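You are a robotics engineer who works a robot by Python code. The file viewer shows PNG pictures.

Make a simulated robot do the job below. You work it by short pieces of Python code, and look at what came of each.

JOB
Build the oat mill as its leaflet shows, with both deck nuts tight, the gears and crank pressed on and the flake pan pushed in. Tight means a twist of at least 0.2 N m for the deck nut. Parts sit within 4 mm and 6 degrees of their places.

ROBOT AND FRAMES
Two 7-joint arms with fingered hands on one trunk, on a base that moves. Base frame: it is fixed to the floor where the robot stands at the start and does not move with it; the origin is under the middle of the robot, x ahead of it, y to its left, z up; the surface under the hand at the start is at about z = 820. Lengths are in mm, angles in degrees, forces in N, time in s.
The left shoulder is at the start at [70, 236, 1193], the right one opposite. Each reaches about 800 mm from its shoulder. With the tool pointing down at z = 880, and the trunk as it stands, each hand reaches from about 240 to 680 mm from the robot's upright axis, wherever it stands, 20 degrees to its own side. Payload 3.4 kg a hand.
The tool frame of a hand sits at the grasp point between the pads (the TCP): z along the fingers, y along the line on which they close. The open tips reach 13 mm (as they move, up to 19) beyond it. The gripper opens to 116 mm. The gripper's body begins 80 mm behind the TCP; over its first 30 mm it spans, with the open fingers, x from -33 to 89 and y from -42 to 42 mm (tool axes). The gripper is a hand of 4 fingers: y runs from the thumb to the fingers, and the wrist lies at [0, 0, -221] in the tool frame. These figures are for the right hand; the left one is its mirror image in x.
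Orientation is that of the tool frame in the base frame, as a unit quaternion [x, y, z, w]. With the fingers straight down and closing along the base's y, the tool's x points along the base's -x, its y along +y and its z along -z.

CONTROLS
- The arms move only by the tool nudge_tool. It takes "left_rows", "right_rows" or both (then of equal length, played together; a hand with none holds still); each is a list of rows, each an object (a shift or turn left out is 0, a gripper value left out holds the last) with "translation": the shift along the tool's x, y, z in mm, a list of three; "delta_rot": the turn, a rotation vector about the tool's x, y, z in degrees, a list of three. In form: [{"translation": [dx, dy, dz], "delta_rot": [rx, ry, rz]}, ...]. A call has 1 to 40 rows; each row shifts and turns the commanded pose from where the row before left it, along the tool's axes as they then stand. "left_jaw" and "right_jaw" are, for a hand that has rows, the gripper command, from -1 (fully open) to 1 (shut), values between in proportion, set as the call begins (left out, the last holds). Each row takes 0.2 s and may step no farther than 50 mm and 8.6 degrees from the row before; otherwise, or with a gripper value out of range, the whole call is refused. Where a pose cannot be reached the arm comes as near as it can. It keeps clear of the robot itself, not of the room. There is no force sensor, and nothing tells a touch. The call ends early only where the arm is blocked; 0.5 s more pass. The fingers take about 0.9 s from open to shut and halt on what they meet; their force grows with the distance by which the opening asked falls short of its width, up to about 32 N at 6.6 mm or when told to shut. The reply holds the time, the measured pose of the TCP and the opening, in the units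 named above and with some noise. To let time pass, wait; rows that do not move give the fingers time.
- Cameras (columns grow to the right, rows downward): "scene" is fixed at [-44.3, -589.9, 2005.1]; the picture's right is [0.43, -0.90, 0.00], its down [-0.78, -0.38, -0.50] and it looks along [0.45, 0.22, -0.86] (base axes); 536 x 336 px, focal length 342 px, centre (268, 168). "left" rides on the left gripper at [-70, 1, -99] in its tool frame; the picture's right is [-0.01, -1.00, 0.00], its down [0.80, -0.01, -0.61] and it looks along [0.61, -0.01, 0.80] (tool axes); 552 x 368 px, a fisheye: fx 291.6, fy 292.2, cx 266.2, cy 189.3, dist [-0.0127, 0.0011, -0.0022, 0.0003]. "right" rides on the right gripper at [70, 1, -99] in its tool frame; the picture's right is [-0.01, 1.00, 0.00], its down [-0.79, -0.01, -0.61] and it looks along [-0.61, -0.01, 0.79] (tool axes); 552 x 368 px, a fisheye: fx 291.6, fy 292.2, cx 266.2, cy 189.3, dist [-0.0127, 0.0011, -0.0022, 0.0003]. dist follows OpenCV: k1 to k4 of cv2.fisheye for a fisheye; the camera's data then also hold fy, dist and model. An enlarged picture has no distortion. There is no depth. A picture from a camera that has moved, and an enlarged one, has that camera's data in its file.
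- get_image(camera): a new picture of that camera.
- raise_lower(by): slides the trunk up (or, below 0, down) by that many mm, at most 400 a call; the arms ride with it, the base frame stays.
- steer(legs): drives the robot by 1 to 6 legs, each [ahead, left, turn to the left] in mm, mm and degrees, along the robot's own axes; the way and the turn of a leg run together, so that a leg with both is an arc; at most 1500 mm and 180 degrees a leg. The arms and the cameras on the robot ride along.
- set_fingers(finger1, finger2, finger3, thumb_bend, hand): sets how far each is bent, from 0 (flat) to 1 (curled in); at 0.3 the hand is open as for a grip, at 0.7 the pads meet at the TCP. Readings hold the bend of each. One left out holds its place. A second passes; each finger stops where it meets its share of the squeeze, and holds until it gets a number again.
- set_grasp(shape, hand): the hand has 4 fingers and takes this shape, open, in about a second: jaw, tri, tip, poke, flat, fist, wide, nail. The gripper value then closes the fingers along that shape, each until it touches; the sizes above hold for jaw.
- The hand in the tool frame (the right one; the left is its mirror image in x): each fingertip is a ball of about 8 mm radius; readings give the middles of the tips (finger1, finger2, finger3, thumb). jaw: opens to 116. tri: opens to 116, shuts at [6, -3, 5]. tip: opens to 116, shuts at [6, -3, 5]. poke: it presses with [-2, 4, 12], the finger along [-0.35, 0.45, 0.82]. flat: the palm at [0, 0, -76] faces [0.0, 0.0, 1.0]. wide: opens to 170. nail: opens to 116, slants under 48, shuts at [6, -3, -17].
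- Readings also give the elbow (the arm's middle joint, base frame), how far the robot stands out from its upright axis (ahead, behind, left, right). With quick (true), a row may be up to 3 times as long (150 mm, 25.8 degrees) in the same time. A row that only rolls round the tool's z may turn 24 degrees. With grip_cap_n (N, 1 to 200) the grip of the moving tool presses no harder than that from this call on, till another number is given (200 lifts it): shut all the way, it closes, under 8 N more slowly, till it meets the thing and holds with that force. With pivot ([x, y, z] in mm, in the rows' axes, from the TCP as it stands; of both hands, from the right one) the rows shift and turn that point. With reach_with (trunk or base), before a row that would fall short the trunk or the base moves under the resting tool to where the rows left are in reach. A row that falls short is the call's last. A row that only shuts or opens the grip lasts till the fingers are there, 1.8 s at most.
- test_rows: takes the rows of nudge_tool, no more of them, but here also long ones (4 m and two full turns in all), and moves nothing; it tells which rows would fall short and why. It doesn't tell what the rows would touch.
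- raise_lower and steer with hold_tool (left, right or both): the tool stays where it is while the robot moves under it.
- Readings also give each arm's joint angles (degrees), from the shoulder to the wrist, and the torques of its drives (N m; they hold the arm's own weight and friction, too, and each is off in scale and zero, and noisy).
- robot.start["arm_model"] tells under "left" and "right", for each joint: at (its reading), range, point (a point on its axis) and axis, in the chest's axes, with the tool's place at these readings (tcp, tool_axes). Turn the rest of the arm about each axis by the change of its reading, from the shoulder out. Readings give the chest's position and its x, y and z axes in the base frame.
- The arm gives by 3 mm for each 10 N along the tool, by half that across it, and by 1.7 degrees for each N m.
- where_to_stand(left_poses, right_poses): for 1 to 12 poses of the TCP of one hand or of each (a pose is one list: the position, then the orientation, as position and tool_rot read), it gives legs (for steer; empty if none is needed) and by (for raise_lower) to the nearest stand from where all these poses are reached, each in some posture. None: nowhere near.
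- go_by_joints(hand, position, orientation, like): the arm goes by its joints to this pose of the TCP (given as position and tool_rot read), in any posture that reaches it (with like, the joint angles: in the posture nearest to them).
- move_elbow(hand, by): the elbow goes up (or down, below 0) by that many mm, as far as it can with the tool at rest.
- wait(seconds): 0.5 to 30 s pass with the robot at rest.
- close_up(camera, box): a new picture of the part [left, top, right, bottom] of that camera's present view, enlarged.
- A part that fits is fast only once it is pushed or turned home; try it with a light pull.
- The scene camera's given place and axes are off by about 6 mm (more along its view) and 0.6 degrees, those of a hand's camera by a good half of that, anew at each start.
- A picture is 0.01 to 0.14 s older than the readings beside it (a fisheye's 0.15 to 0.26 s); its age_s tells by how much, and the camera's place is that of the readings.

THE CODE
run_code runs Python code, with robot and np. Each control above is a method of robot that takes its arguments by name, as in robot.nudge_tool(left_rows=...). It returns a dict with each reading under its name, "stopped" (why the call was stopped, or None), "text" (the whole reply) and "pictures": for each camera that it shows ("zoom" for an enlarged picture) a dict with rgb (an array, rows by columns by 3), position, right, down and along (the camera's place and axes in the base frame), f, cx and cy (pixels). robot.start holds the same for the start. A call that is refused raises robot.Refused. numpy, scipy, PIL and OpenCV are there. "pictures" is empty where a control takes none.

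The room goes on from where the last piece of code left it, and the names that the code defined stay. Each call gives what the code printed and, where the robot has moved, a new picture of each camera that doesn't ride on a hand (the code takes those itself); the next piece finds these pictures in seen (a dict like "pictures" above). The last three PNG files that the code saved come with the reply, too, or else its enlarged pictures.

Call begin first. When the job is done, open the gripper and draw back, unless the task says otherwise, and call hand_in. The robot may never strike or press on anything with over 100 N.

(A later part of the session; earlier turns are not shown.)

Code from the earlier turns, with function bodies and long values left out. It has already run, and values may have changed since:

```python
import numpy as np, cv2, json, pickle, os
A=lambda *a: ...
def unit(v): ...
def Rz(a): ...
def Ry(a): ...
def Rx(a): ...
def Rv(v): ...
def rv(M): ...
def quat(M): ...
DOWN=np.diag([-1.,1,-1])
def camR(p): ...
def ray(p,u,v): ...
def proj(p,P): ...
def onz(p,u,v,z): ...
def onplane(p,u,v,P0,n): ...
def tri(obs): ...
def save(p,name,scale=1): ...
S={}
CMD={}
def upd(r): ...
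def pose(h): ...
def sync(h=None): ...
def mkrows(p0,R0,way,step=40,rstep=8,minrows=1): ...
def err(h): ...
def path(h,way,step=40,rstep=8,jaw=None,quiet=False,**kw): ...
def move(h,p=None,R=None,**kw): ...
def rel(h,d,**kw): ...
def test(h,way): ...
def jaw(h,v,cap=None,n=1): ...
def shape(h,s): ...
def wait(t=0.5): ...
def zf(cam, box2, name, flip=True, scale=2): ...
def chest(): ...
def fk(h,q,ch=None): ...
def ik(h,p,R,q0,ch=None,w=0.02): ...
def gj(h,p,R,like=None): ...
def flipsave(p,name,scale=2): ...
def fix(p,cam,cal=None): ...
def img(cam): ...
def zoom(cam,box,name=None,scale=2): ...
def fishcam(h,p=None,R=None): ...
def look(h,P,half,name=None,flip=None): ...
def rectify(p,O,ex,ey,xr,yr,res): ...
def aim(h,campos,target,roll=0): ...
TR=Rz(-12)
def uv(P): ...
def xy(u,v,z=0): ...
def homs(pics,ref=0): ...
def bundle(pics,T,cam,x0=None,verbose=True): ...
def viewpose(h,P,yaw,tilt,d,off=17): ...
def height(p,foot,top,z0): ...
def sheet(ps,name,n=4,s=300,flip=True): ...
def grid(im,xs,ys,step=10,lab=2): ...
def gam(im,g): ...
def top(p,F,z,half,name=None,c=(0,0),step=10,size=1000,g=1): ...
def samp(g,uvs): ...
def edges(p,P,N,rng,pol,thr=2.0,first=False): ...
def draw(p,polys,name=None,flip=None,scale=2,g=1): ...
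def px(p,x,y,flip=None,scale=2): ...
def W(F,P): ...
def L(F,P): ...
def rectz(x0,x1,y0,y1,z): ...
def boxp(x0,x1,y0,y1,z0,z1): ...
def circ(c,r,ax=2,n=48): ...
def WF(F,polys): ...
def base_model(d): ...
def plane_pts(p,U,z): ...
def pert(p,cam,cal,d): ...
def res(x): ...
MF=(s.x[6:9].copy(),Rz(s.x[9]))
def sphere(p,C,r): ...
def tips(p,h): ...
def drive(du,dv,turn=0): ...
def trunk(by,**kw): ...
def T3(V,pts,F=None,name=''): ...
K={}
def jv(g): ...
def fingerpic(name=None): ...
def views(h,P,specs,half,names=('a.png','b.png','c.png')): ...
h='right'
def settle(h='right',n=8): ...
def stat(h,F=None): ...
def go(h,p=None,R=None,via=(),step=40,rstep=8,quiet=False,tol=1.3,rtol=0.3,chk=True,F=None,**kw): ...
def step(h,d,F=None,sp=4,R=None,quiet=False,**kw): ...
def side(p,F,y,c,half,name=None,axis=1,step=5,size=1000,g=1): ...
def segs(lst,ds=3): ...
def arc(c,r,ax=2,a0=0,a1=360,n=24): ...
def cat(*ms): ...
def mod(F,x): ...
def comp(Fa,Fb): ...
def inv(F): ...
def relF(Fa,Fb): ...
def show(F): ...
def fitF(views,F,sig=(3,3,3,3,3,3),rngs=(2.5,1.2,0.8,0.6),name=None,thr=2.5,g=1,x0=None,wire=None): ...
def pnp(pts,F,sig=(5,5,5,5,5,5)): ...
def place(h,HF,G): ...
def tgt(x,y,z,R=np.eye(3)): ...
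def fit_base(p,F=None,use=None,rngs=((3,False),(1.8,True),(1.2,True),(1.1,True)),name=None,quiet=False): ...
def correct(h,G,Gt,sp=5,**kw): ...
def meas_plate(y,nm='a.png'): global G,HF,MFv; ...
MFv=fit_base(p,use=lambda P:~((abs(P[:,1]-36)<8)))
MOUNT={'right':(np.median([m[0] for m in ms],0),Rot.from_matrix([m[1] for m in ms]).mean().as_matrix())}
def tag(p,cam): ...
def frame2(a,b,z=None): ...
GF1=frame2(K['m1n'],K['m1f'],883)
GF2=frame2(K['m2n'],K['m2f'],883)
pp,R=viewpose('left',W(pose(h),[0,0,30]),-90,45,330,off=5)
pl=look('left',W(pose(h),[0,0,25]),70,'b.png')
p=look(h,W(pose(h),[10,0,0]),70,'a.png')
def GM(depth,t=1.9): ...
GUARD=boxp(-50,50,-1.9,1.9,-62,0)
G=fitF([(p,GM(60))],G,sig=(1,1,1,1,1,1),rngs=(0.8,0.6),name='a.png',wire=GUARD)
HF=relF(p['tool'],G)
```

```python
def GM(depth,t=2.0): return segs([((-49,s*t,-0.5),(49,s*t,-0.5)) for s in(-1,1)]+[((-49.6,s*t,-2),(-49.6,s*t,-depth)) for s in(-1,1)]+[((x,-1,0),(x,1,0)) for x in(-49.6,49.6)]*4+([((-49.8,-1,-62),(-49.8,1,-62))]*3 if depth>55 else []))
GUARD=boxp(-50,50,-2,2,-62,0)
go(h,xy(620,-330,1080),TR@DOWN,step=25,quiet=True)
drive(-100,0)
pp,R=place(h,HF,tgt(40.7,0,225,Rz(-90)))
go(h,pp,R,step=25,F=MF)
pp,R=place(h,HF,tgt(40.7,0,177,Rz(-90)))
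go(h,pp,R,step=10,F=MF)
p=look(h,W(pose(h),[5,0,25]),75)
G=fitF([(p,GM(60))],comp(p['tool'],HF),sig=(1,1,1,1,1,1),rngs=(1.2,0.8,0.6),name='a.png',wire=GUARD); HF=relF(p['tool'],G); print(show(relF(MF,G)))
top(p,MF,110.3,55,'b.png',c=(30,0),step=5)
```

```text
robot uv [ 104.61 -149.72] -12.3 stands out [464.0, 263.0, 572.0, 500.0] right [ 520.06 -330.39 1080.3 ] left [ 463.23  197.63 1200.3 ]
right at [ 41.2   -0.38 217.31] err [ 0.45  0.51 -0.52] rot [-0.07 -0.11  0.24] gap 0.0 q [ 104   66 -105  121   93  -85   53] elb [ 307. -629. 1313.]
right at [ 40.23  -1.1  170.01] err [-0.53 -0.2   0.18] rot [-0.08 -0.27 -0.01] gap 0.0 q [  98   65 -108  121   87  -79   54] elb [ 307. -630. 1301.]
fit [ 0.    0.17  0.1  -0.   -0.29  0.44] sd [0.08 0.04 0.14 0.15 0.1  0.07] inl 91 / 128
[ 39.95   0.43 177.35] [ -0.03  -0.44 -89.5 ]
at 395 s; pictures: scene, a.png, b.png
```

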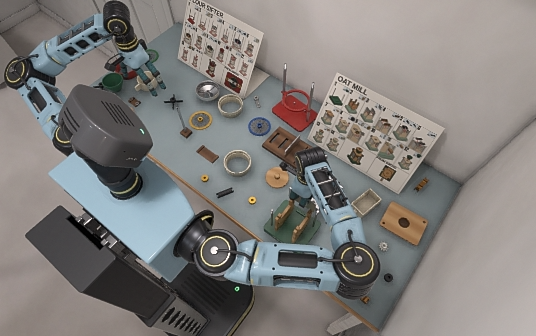

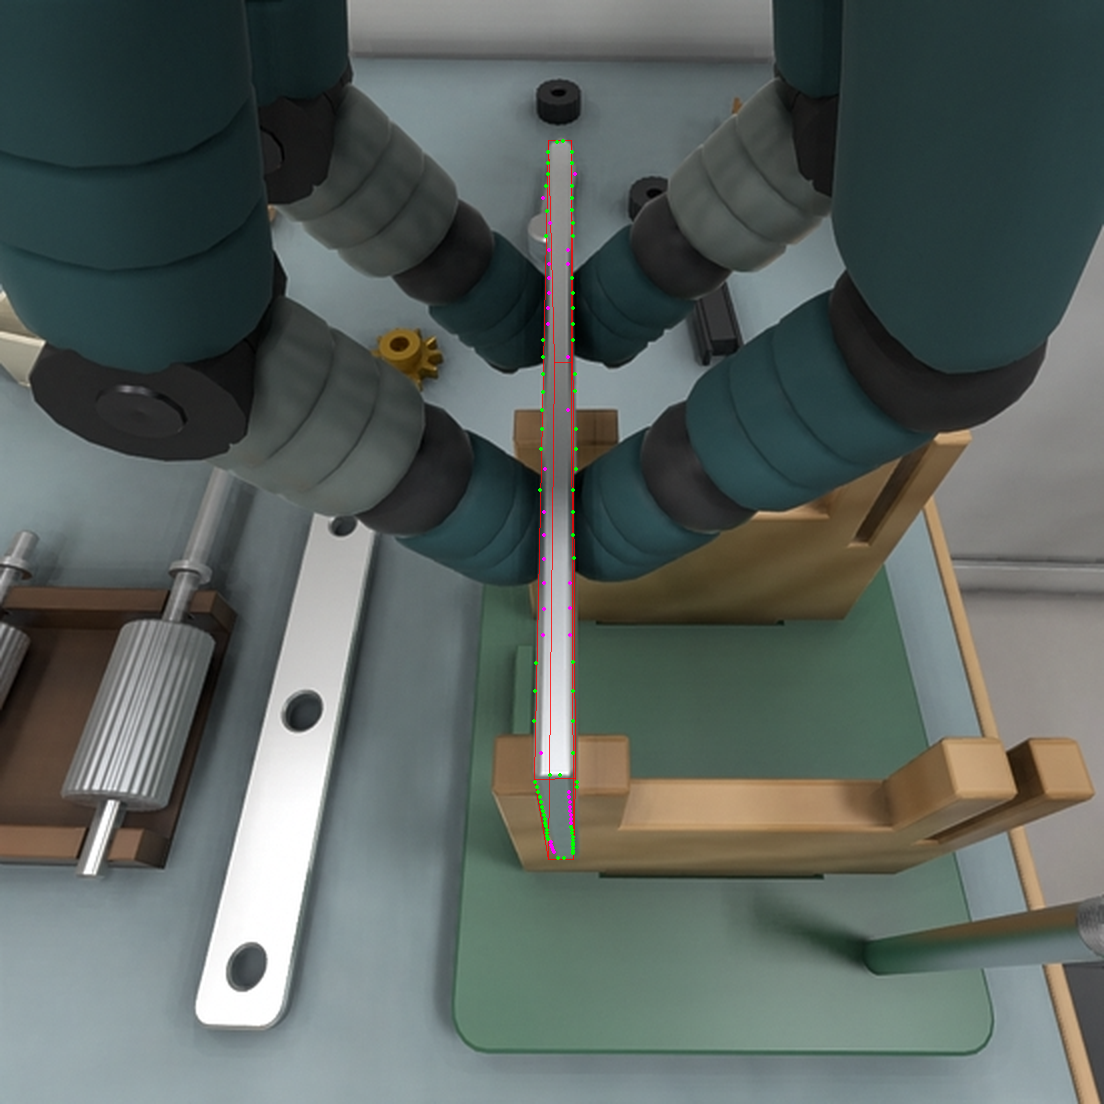

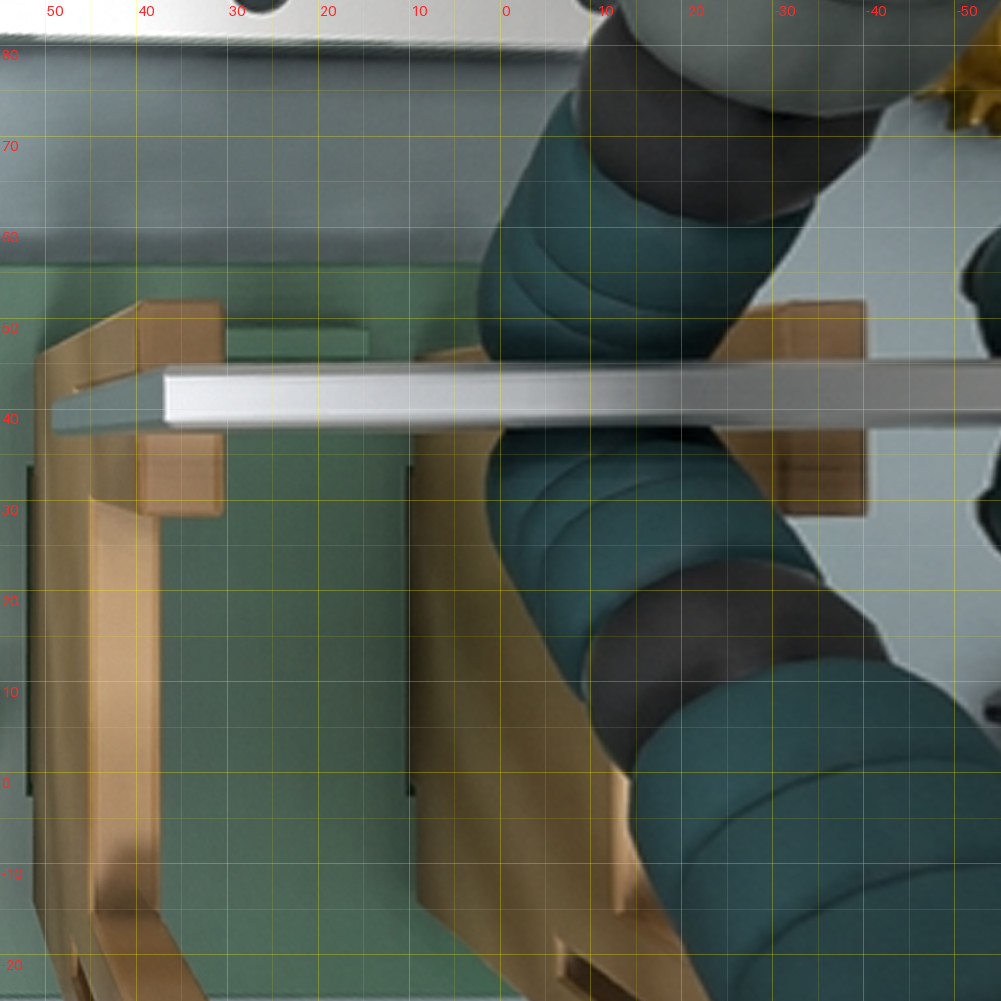

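```python
ZT=110.0
def horn_model(sx,both=False):
    L_=[]
    for y in(36,-36):
        for s in ((sx,-sx) if both else (sx,)):
            for x in(28,51.8): L_+=[((s*x,y-3.5,ZT-0.3),(s*x,y+3.5,ZT-0.3))]*2
            for x0,x1 in((29.5,36),(45,50.5)): L_+=[((s*x0,y-4.7,ZT),(s*x1,y-4.7,ZT))]
    return segs(L_,1.5)
HORNS=[rectz(s*a,s*b,y-5,y+5,ZT) for s in(-1,1) for a,b in((28,38.3),(43,51.8)) for y in(-36,36)]
def meas_guard(sx,nm='a.png',nm2=None):
    global G,HF,MFv
    p=look(h,W(pose(h),[5,0,25]),70)
    G=fitF([(p,GM(60))],comp(p['tool'],HF),sig=(1,1,1,1,1,1),rngs=(1.2,0.8,0.6),name=nm,wire=GUARD); HF=relF(p['tool'],G)
    MFv=fitF([(p,horn_model(sx))],MF,sig=(1,1,1,.05,.05,.3),rngs=(1.5,0.8,0.6),name=nm2,wire=HORNS)
    print('guard',show(relF(MFv,G)),'notches',L(MFv,W(G,[[-36,0,-52],[36,0,-52]])).round(2).tolist(),S['right_fingertips'])
meas_guard(1,None)
correct(h,G,comp(MFv,(A(40.65,0,165),Rz(-90))),sp=3)
meas_guard(1,'a.png','b.png')
```

```text
fit [ 0.01  0.03 -0.01 -0.06  0.   -0.06] sd [0.08 0.04 0.14 0.14 0.1  0.07] inl 97 / 128
fit [ 0.18 -1.28 -1.8   0.01  0.    0.1 ] sd [0.11 0.18 0.27 0.05 0.05 0.08] inl 55 / 58
guard [ 39.8    1.67 179.14] [ -0.08  -0.39 -89.65] notches [[39.76, 37.4, 126.95], [40.2, -34.6, 127.33]] [[18.9, 7.4, 4.0], [-18.9, 5.3, 5.0], [-18.7, -7.3, 3.9], [18.2, -7.8, 5.0]]
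fit [ 0.01 -0.03 -0.02 -0.07 -0.02 -0.03] sd [0.08 0.04 0.14 0.14 0.1  0.08] inl 91 / 128
fit [ 0.17  0.1   1.04 -0.   -0.   -0.12] sd [0.1  0.17 0.31 0.05 0.05 0.06] inl 50 / 58
guard [ 41.07  -0.22 161.96] [ -0.22   0.28 -89.99] notches [[40.77, 35.82, 109.99], [40.78, -36.18, 109.94]] [[18.9, 7.4, 4.0], [-18.9, 5.3, 5.0], [-18.7, -7.3, 3.9], [18.2, -7.8, 5.0]]
at 396 s; pictures: scene, a.png, b.png
```

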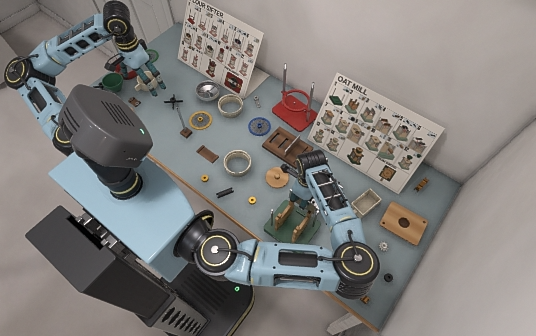

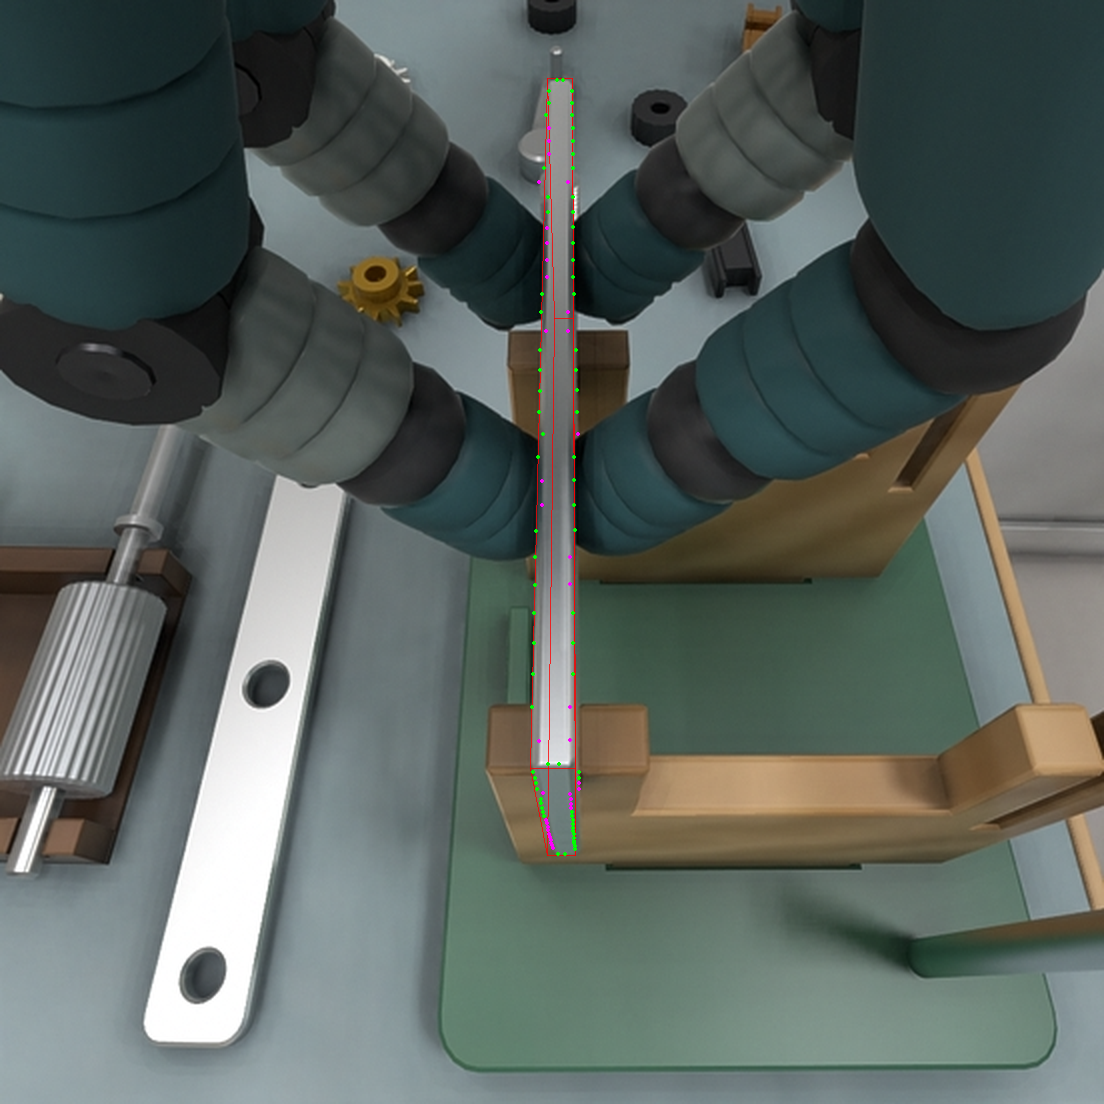

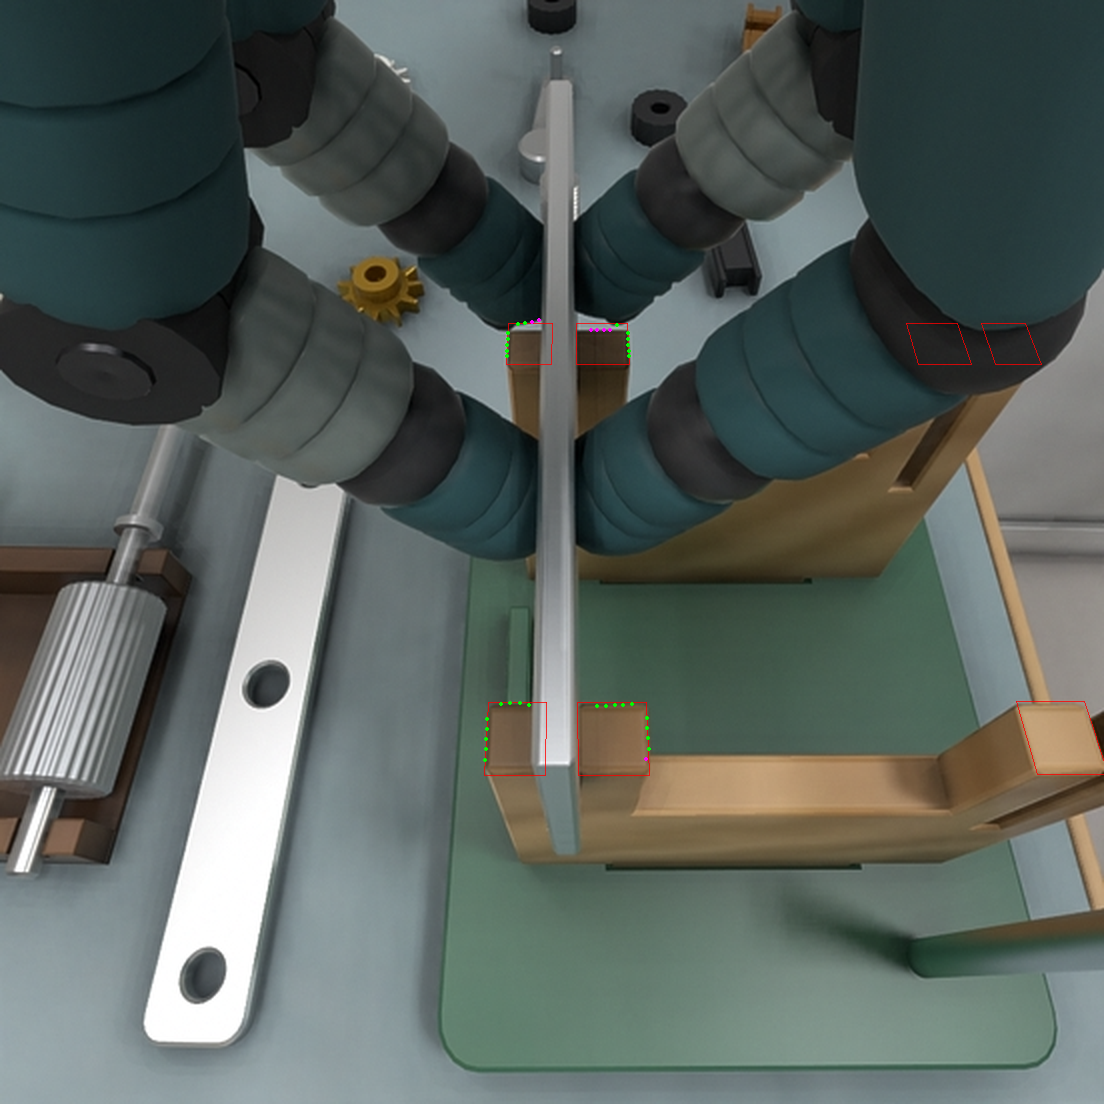

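```python
stat(h,MF)
step(h,[0,0,-7],MF,sp=1); print(S['right_joint torques'])
meas_guard(1,'a.png')
```

```text
right at [ 40.52  -1.03 155.51] err [-1.06  1.49 -0.17] rot [ 0.03 -0.04 -0.15] gap 0.0
right at [ 40.09  -0.92 153.71] err [-1.49  1.61  5.03] rot [ 0.14 -0.27  0.01] gap 0.0
[3.6, -0.38, 2.02, -0.19, 0.21, 0.03, 0.16]
fit [-0.15 -0.03  0.43 -0.12 -0.08 -0.12] sd [0.08 0.04 0.14 0.14 0.1  0.07] inl 96 / 128
fit [ 0.67  0.91  0.36 -0.    0.   -0.25] sd [0.1  0.17 0.3  0.05 0.05 0.06] inl 51 / 58
guard [ 40.52  -0.56 161.52] [ -0.21   0.17 -89.97] notches [[40.28, 35.42, 109.5], [40.32, -36.58, 109.53]] [[18.9, 7.4, 4.0], [-18.9, 5.3, 5.0], [-19.5, -7.2, 2.5], [19.5, -7.2, 5.3]]
at 399 s; pictures: scene, a.png
```

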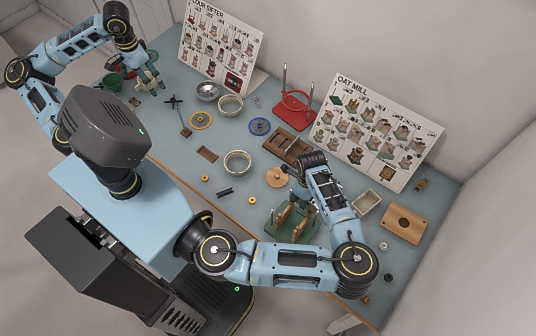

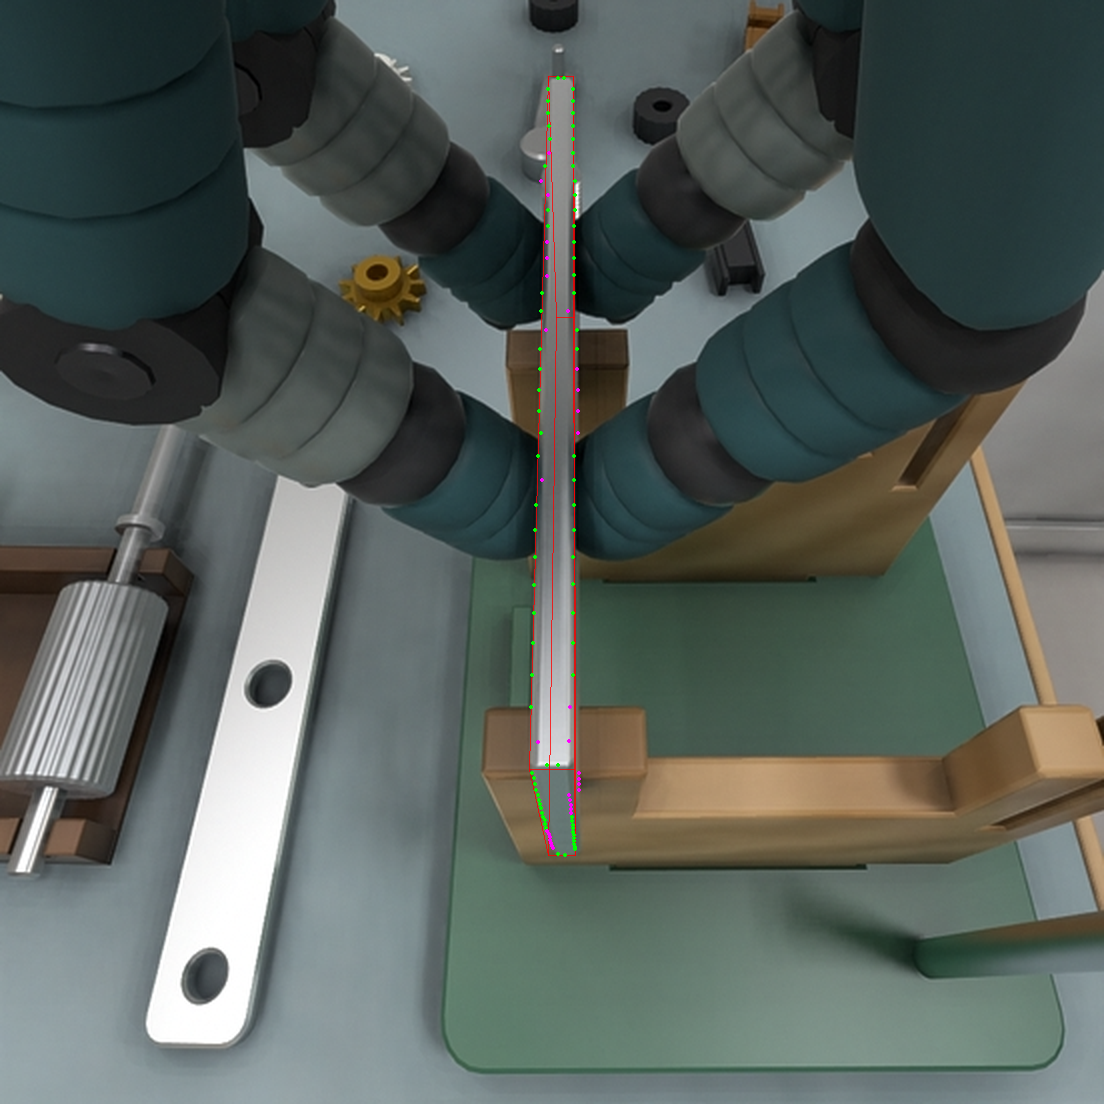

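```python
step(h,[0,0,7],MF,sp=2)
meas_guard(1,None)
n=L(MFv,W(G,[0,0,-52]))
step(h,[40.9-n[0],-n[1]*0.7,-1.2],MF,sp=1)
meas_guard(1,None)
```

```text
right at [ 41.5   -1.85 156.51] err [-0.07  0.67  0.83] rot [ 0.03 -0.04 -0.15] gap 0.0
fit [-0.    0.01 -0.34  0.15  0.06 -0.01] sd [0.08 0.04 0.14 0.13 0.1  0.07] inl 89 / 128
fit [ 1.37 -0.24 -0.57  0.02  0.01  0.05] sd [0.11 0.2  0.28 0.05 0.05 0.08] inl 54 / 58
guard [ 40.39  -0.36 164.49] [ -0.2    0.2  -90.14] notches [[40.25, 35.64, 112.49], [40.07, -36.36, 112.49]] [[18.9, 7.4, 4.0], [-18.9, 5.3, 5.0], [-19.5, -7.2, 2.5], [19.5, -7.2, 5.3]]
right at [ 41.86  -1.58 155.11] err [-0.46  0.7   0.63] rot [ 0.03 -0.04 -0.15] gap 0.0
fit [-0.02  0.    0.03 -0.8   0.02 -0.02] sd [0.07 0.04 0.14 0.14 0.1  0.07] inl 91 / 128
fit [ 0.27  0.23 -0.69  0.02  0.   -0.25] sd [0.11 0.19 0.28 0.05 0.05 0.08] inl 56 / 58
guard [ 41.66  -0.64 163.44] [ -0.83   0.85 -90.13] notches [[40.78, 35.37, 111.45], [40.61, -36.63, 111.44]] [[18.9, 7.4, 4.0], [-18.9, 5.3, 5.0], [-19.5, -7.2, 2.5], [19.5, -7.2, 5.3]]
at 402 s; pictures: scene, 651_zoom.png, 654_zoom.png
```

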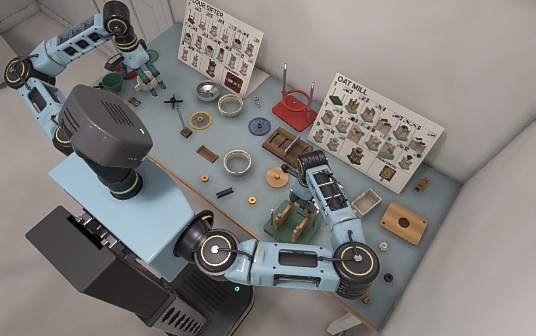

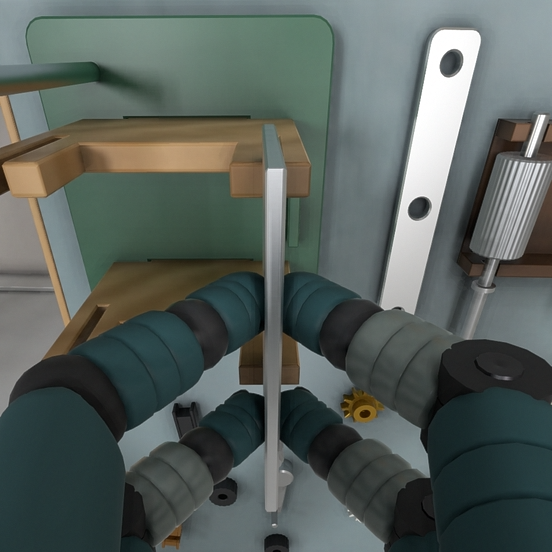

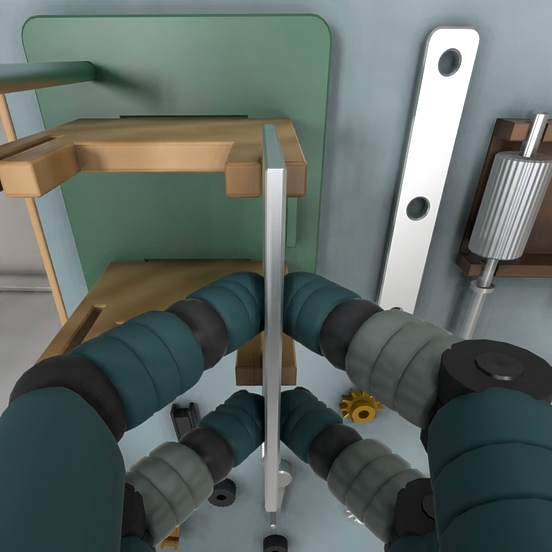

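```python
step(h,[0,0,-5],MF,sp=1); print(S['right_joint torques'])
p=look(h,W(MF,[41,5,110]),55,'a.png')
```

```text
right at [ 41.58  -1.73 150.01] err [-0.73  0.54  0.53] rot [ 0.03 -0.04  0.01] gap 0.0
[6.91, -0.17, 5.23, -0.42, 0.05, -0.03, 0.14]
at 404 s; pictures: scene, a.png
```

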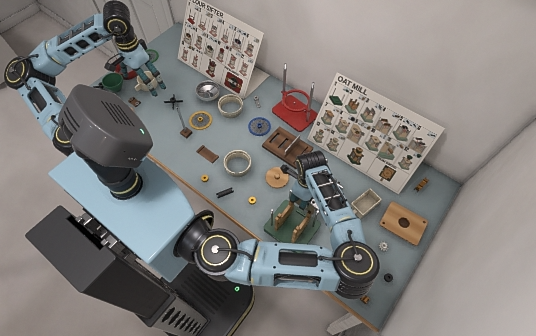

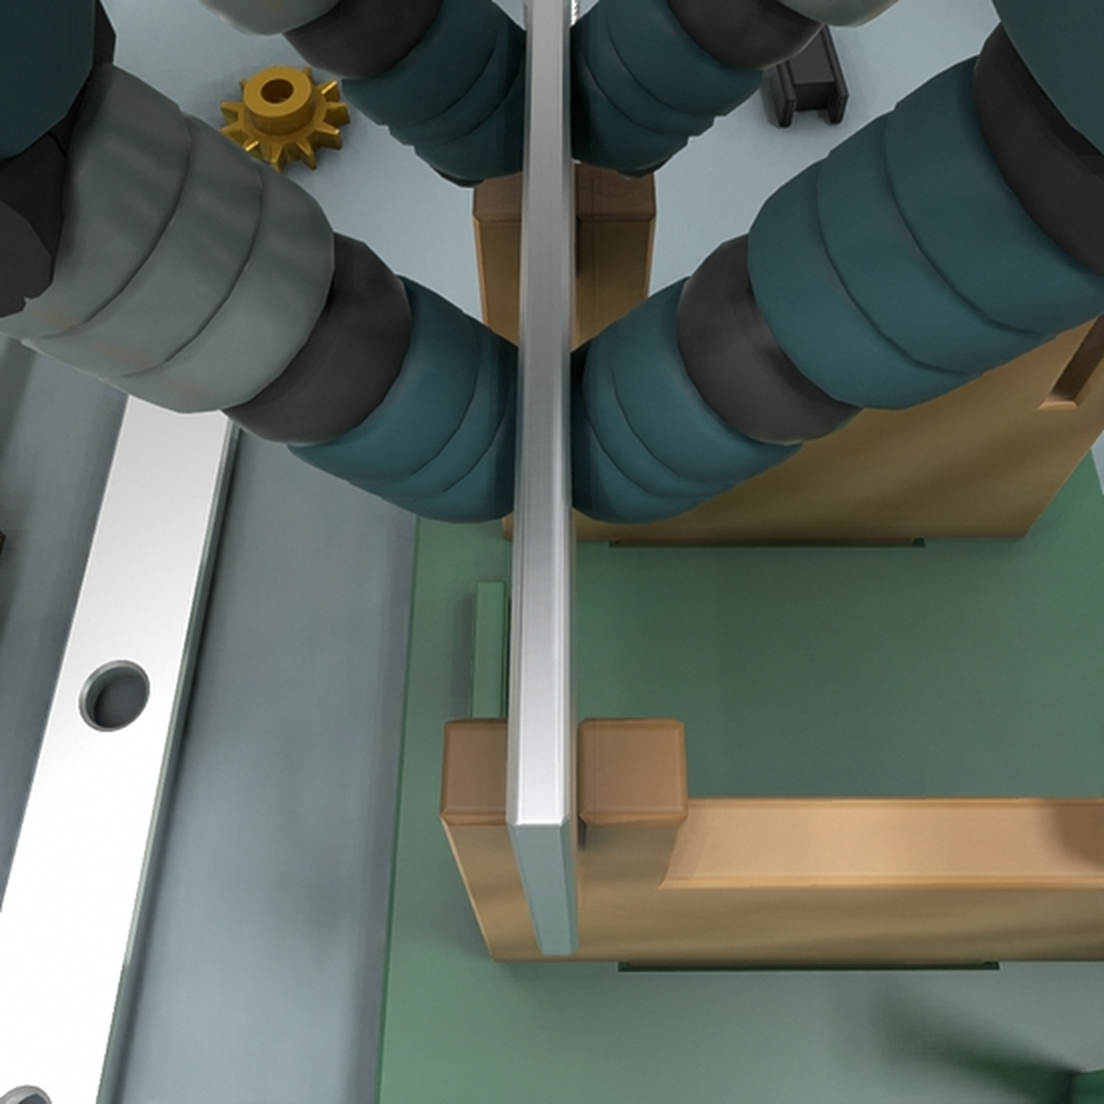

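```python
def press(h,d,dist,F=None,chunk=4,lim=2.5,sp=2,verbose=True):
    F=F or MF; d=unit(d); dw=F[1]@d; done=0; e0=-err(h)[0]@dw; e0=np.clip(e0,-0.8,0.8); log=[]
    while done<dist-1e-6:
        c=min(chunk,dist-done); ok=path(h,[(CMD[h][0]+dw*c,None)],step=sp,quiet=True); done+=c
        lag=-err(h)[0]@dw-e0
        if lag>lim or not ok:
            wait(0.5); lag=-err(h)[0]@dw-e0
        log.append(round(float(lag),1))
        if lag>lim or not ok: break
    wait(0.5)
    if verbose: print('pressed',done,'lags',log); stat(h,F)
    return done,lag
step(h,[-0.3,0.6,-3],MF,sp=1)
press(h,[0,0,-1],50,chunk=4)
meas_guard(1,'a.png'); print(S['right_joint torques'])
```

```text
right at [ 43.02   0.19 148.21] err [1.01 1.87 1.73] rot [ 0.03 -0.04  0.01] gap 0.0
pressed 50 lags [-0.1, 0.2, -0.4, -0.7, -0.1, -0.6, -1.6, -1.3, -1.7, 0.9, -0.5, 2.0, 4.3]
right at [ 40.79  -0.88 101.61] err [-1.22  0.8   5.13] rot [ 0.14 -0.27 -0.15] gap 0.0
fit [ 0.07  0.02  0.31 -0.12 -0.08 -0.11] sd [0.07 0.04 0.14 0.13 0.1  0.07] inl 98 / 128
fit [ 0.83  0.51  0.21  0.02  0.   -0.23] sd [0.1  0.21 0.2  0.05 0.05 0.07] inl 53 / 58
guard [ 40.53   0.09 109.32] [ -0.8    0.76 -90.09] notches [[39.69, 36.07, 57.31], [39.57, -35.93, 57.34]] [[18.9, 7.4, 4.0], [-18.9, 5.3, 5.0], [-19.5, -7.2, 2.5], [17.9, -7.2, 5.6]]
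[3.64, -0.44, 2.51, 0.22, 0.33, 0.24, 0.16]
at 416 s; pictures: scene, a.png
```

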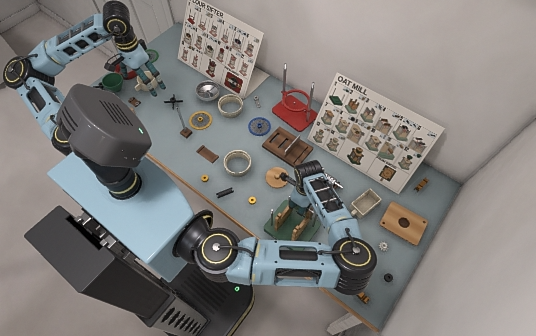

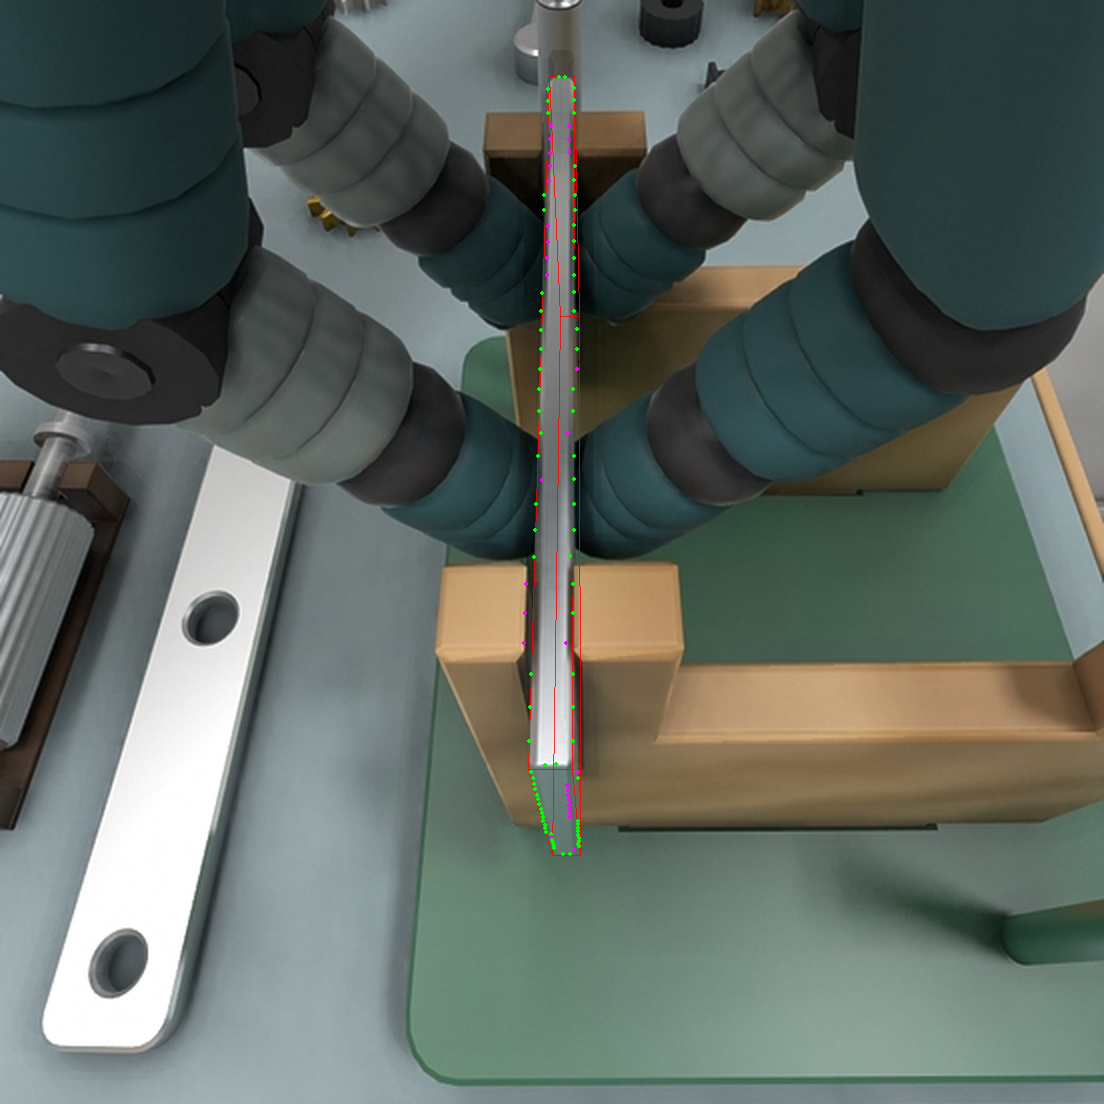

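```python
step(h,[0,0,4],MF,sp=2)
jaw(h,jv(18))
step(h,[0,0,30],MF,sp=5); step(h,[0,0,90],MF,sp=25,quiet=True)
go(h,xy(530,-330,1070),TR@DOWN,quiet=True)
drive(100,0)
go(h,W(GF1,[0,0,30]),GF1[1]@DOWN,via=[(W(GF1,[0,0,150]),None)],step=25,F=GF1)
p=look(h,W(pose(h),[10,0,20]),70)
G=fitF([(p,GM(40,1.7))],GF1,sig=(2,2,0.2,1,0.2,1),name='b.png',wire=GUARD); print(show(relF(G,p['tool'])))
G=(G[0],GF1[1])
correct(h,p['tool'],comp(G,(A(0,0,-4),DOWN)),sp=4); stat(h,G)
jaw(h,1,cap=25); wait(0.5)
HF=relF(pose(h),G)
step(h,[0,0,24],G,sp=3)
step(h,[0,0,130],G,sp=15)
go(h,xy(620,-330,1080),TR@DOWN,step=25,quiet=True)
drive(-100,0)
p=look(h,W(pose(h),[10,0,0]),70)
G=fitF([(p,GM(60))],comp(p['tool'],HF),sig=(2,2,2,1,1,1),name='a.png',wire=GUARD); HF=relF(p['tool'],G); print(show(HF))
```

```text
right at [ 41.15  -1.11 101.01] err [-0.87  0.56  0.53] rot [ 0.03 -0.04 -0.06] gap 0.0
right gap 18.3 tips [[18.5, 17.5, 4.4], [-19.5, 17.1, 5.3], [-18.4, -17.3, 5.2], [17.3, -17.7, 4.4]]
right at [ 42.18  -0.69 131.11] err [0.17 0.98 0.63] rot [-0.04 -0.12  0.01] gap 18.2
robot uv [ 208.63 -152.35] -12.3 stands out [475.0, 263.0, 572.0, 497.0] right [ 631.87 -330.24 1068.2 ] left [ 564.37  199.91 1200.9 ]
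right at [ 0.4   0.96 29.1 ] err [ 0.4   0.96 -0.9 ] rot [0.04 0.34 0.17] gap 18.2 q [  80   11 -106   63   90  -70  -37] elb [ 539. -419. 1236.]
fit [-0.25 -1.03 -0.04  0.32  0.2   0.19] sd [0.08 0.05 0.16 0.25 0.15 0.09] inl 77 / 108
[ 1.07  1.66 29.33] [   0.03 -179.95    0.5 ]
right at [ 0.57  0.13 -3.26] err [1.49 0.6  0.04] rot [0.22 0.28 0.49] gap 18.2
right gap 0.0 tips [[18.4, 6.9, 4.2], [-18.7, 7.3, 5.1], [-18.9, -5.8, 4.2], [18.1, -5.9, 4.7]]
right at [ 0.5  -2.25 21.64] err [ 1.42 -1.78  0.94] rot [ 0.24  0.16 -0.09] gap 0.0
right at [  0.32  -1.47 152.24] err [ 1.24 -1.    1.54] rot [ 0.24  0.16 -0.09] gap 0.0
robot uv [ 103.87 -151.  ] -12.0 stands out [464.0, 263.0, 573.0, 500.0] right [ 522.09 -329.86 1080.8 ] left [ 463.07  199.84 1201.3 ]
fit [-0.69  0.87  0.08 -0.06  0.6   0.03] sd [0.08 0.05 0.15 0.14 0.1  0.08] inl 95 / 128
[ 0.85  0.74 -2.93] [  -0.52 -179.31   -0.47]
at 453 s; pictures: scene, b.png, a.png
```

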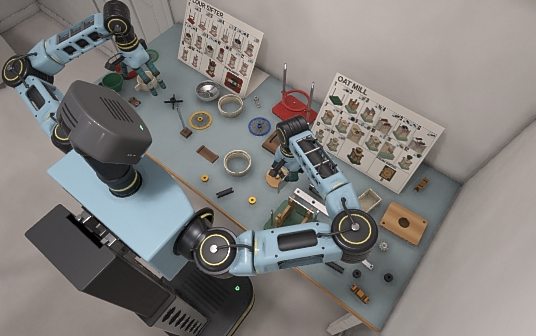

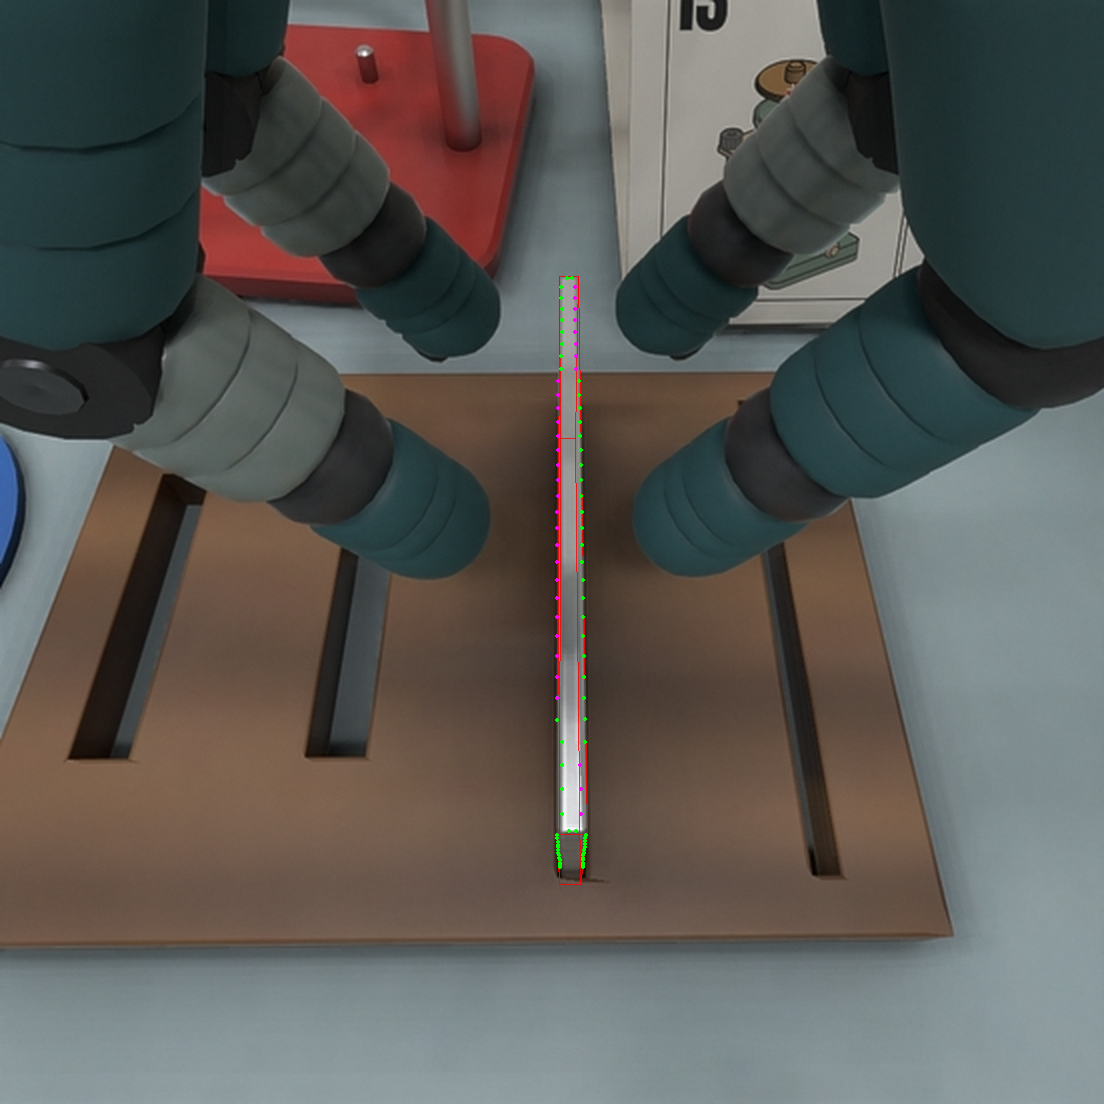

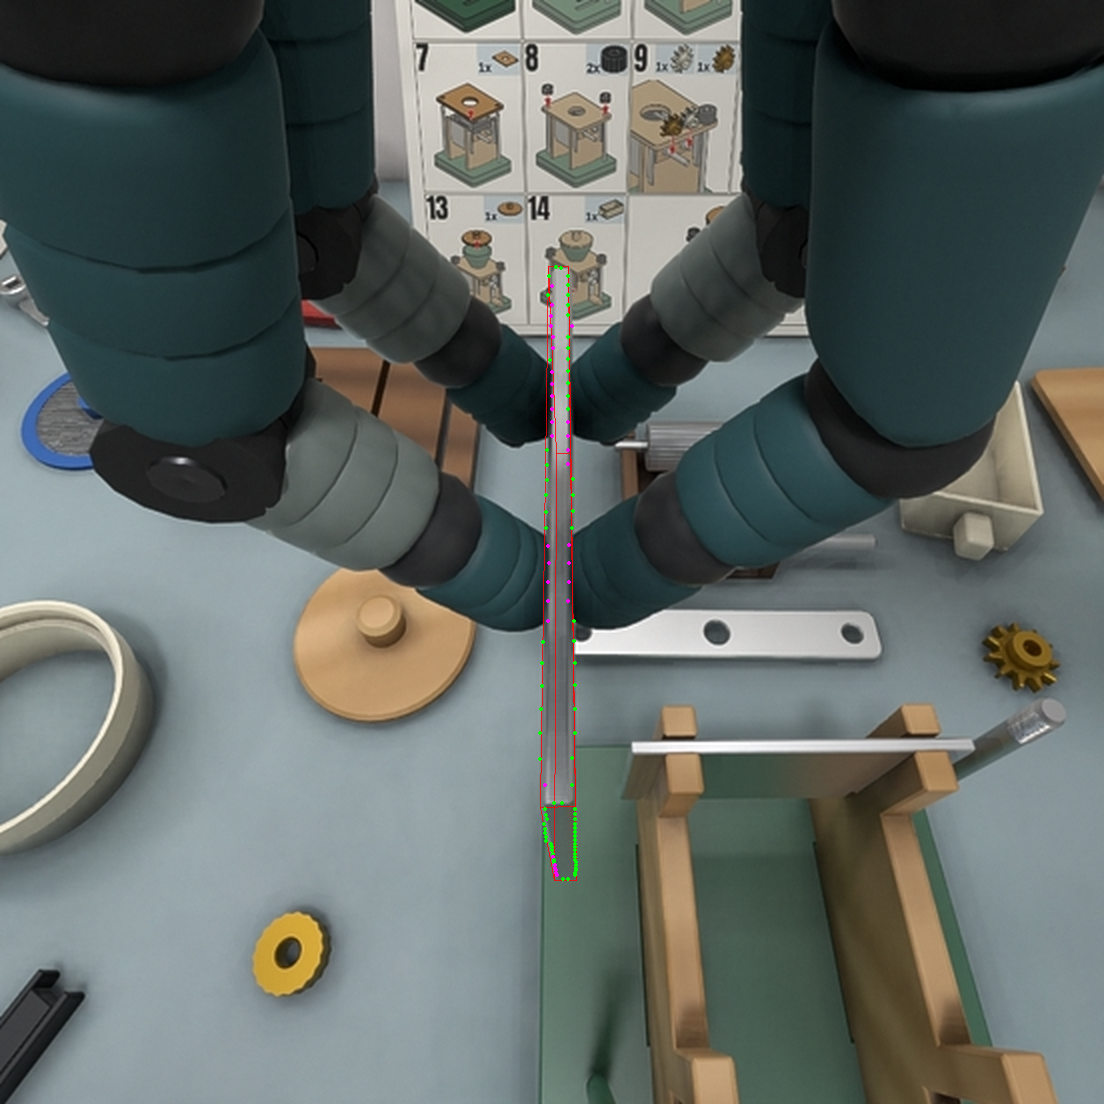

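```python
def horn_model(sx,sy=-1):
    L_=[]
    for y in(36,-36):
        for x in(28,52): L_+=[((sx*x,y-3.5,ZT-0.3),(sx*x,y+3.5,ZT-0.3))]*2
        for x0,x1 in((29.5,36),(45,50.5)): L_+=[((sx*x0,y+sy*4.7,ZT),(sx*x1,y+sy*4.7,ZT))]
    return segs(L_,1.5)
def meas_guard(sx,sy,nm='a.png',nm2=None):
    global G,HF,MFv
    p=look(h,W(pose(h),[5,0,25]),70)
    G=fitF([(p,GM(60,1.9))],comp(p['tool'],HF),sig=(1,1,1,1,1,1),rngs=(1.2,0.8,0.6),name=nm,wire=GUARD); HF=relF(p['tool'],G)
    MFv=fitF([(p,horn_model(sx,sy))],MF,sig=(1,0.5,0.3,.05,.05,.3),rngs=(1.5,0.8,0.6),name=nm2,wire=HORNS)
    print('guard',show(relF(MFv,G)),'notches',L(MFv,W(G,[[-36,0,-52],[36,0,-52]])).round(2).tolist(),S['right_fingertips'])
pp,R=place(h,HF,tgt(-41,0,225,Rz(90)))
go(h,pp,R,step=25,F=MF)
pp,R=place(h,HF,tgt(-41,0,178,Rz(90)))
go(h,pp,R,step=10,F=MF)
meas_guard(-1,1,None)
correct(h,G,comp(MFv,(A(-41,0,165.5),Rz(90))),sp=3)
meas_guard(-1,1,'a.png','b.png')
```

```text
right at [-40.62  -0.67 221.71] err [-0.34 -1.55 -0.36] rot [-0.16 -0.13 -0.39] gap 0.0 q [  97   79  -98  140   90  -88 -119] elb [ 252. -653. 1306.]
right at [-41.95  -0.12 174.31] err [-1.68 -1.   -0.76] rot [-0.3   0.05  0.09] gap 0.0 q [  91   78 -102  139   82  -82 -119] elb [ 259. -651. 1292.]
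fit [ 0.2  -0.44 -0.4   0.48  0.01 -0.46] sd [0.08 0.04 0.14 0.14 0.1  0.07] inl 97 / 128
fit [-1.21  0.88 -0.71 -0.04 -0.02 -0.27] sd [0.11 0.16 0.22 0.05 0.05 0.08] inl 56 / 58
guard [-39.98  -1.43 177.72] [ 0.29  0.54 90.02] notches [[-40.44, -37.58, 125.82], [-40.47, 34.42, 125.62]] [[18.4, 6.9, 4.2], [-18.7, 7.3, 5.1], [-18.9, -5.8, 4.2], [18.1, -5.9, 4.7]]
fit [-0.07 -0.14  0.35 -0.04 -0.06  0.19] sd [0.08 0.05 0.14 0.12 0.1  0.07] inl 102 / 128
fit [-0.5   0.56  0.16  0.    0.   -0.16] sd [0.1  0.17 0.22 0.05 0.05 0.07] inl 46 / 58
guard [-39.88   1.55 165.45] [ 0.11  0.03 90.1 ] notches [[-39.9, -34.41, 113.42], [-40.03, 37.59, 113.48]] [[18.4, 6.9, 4.2], [-18.7, 7.3, 5.1], [-18.9, -5.8, 4.2], [17.6, -7.0, 4.4]]
at 465 s; pictures: scene, a.png, b.png
```

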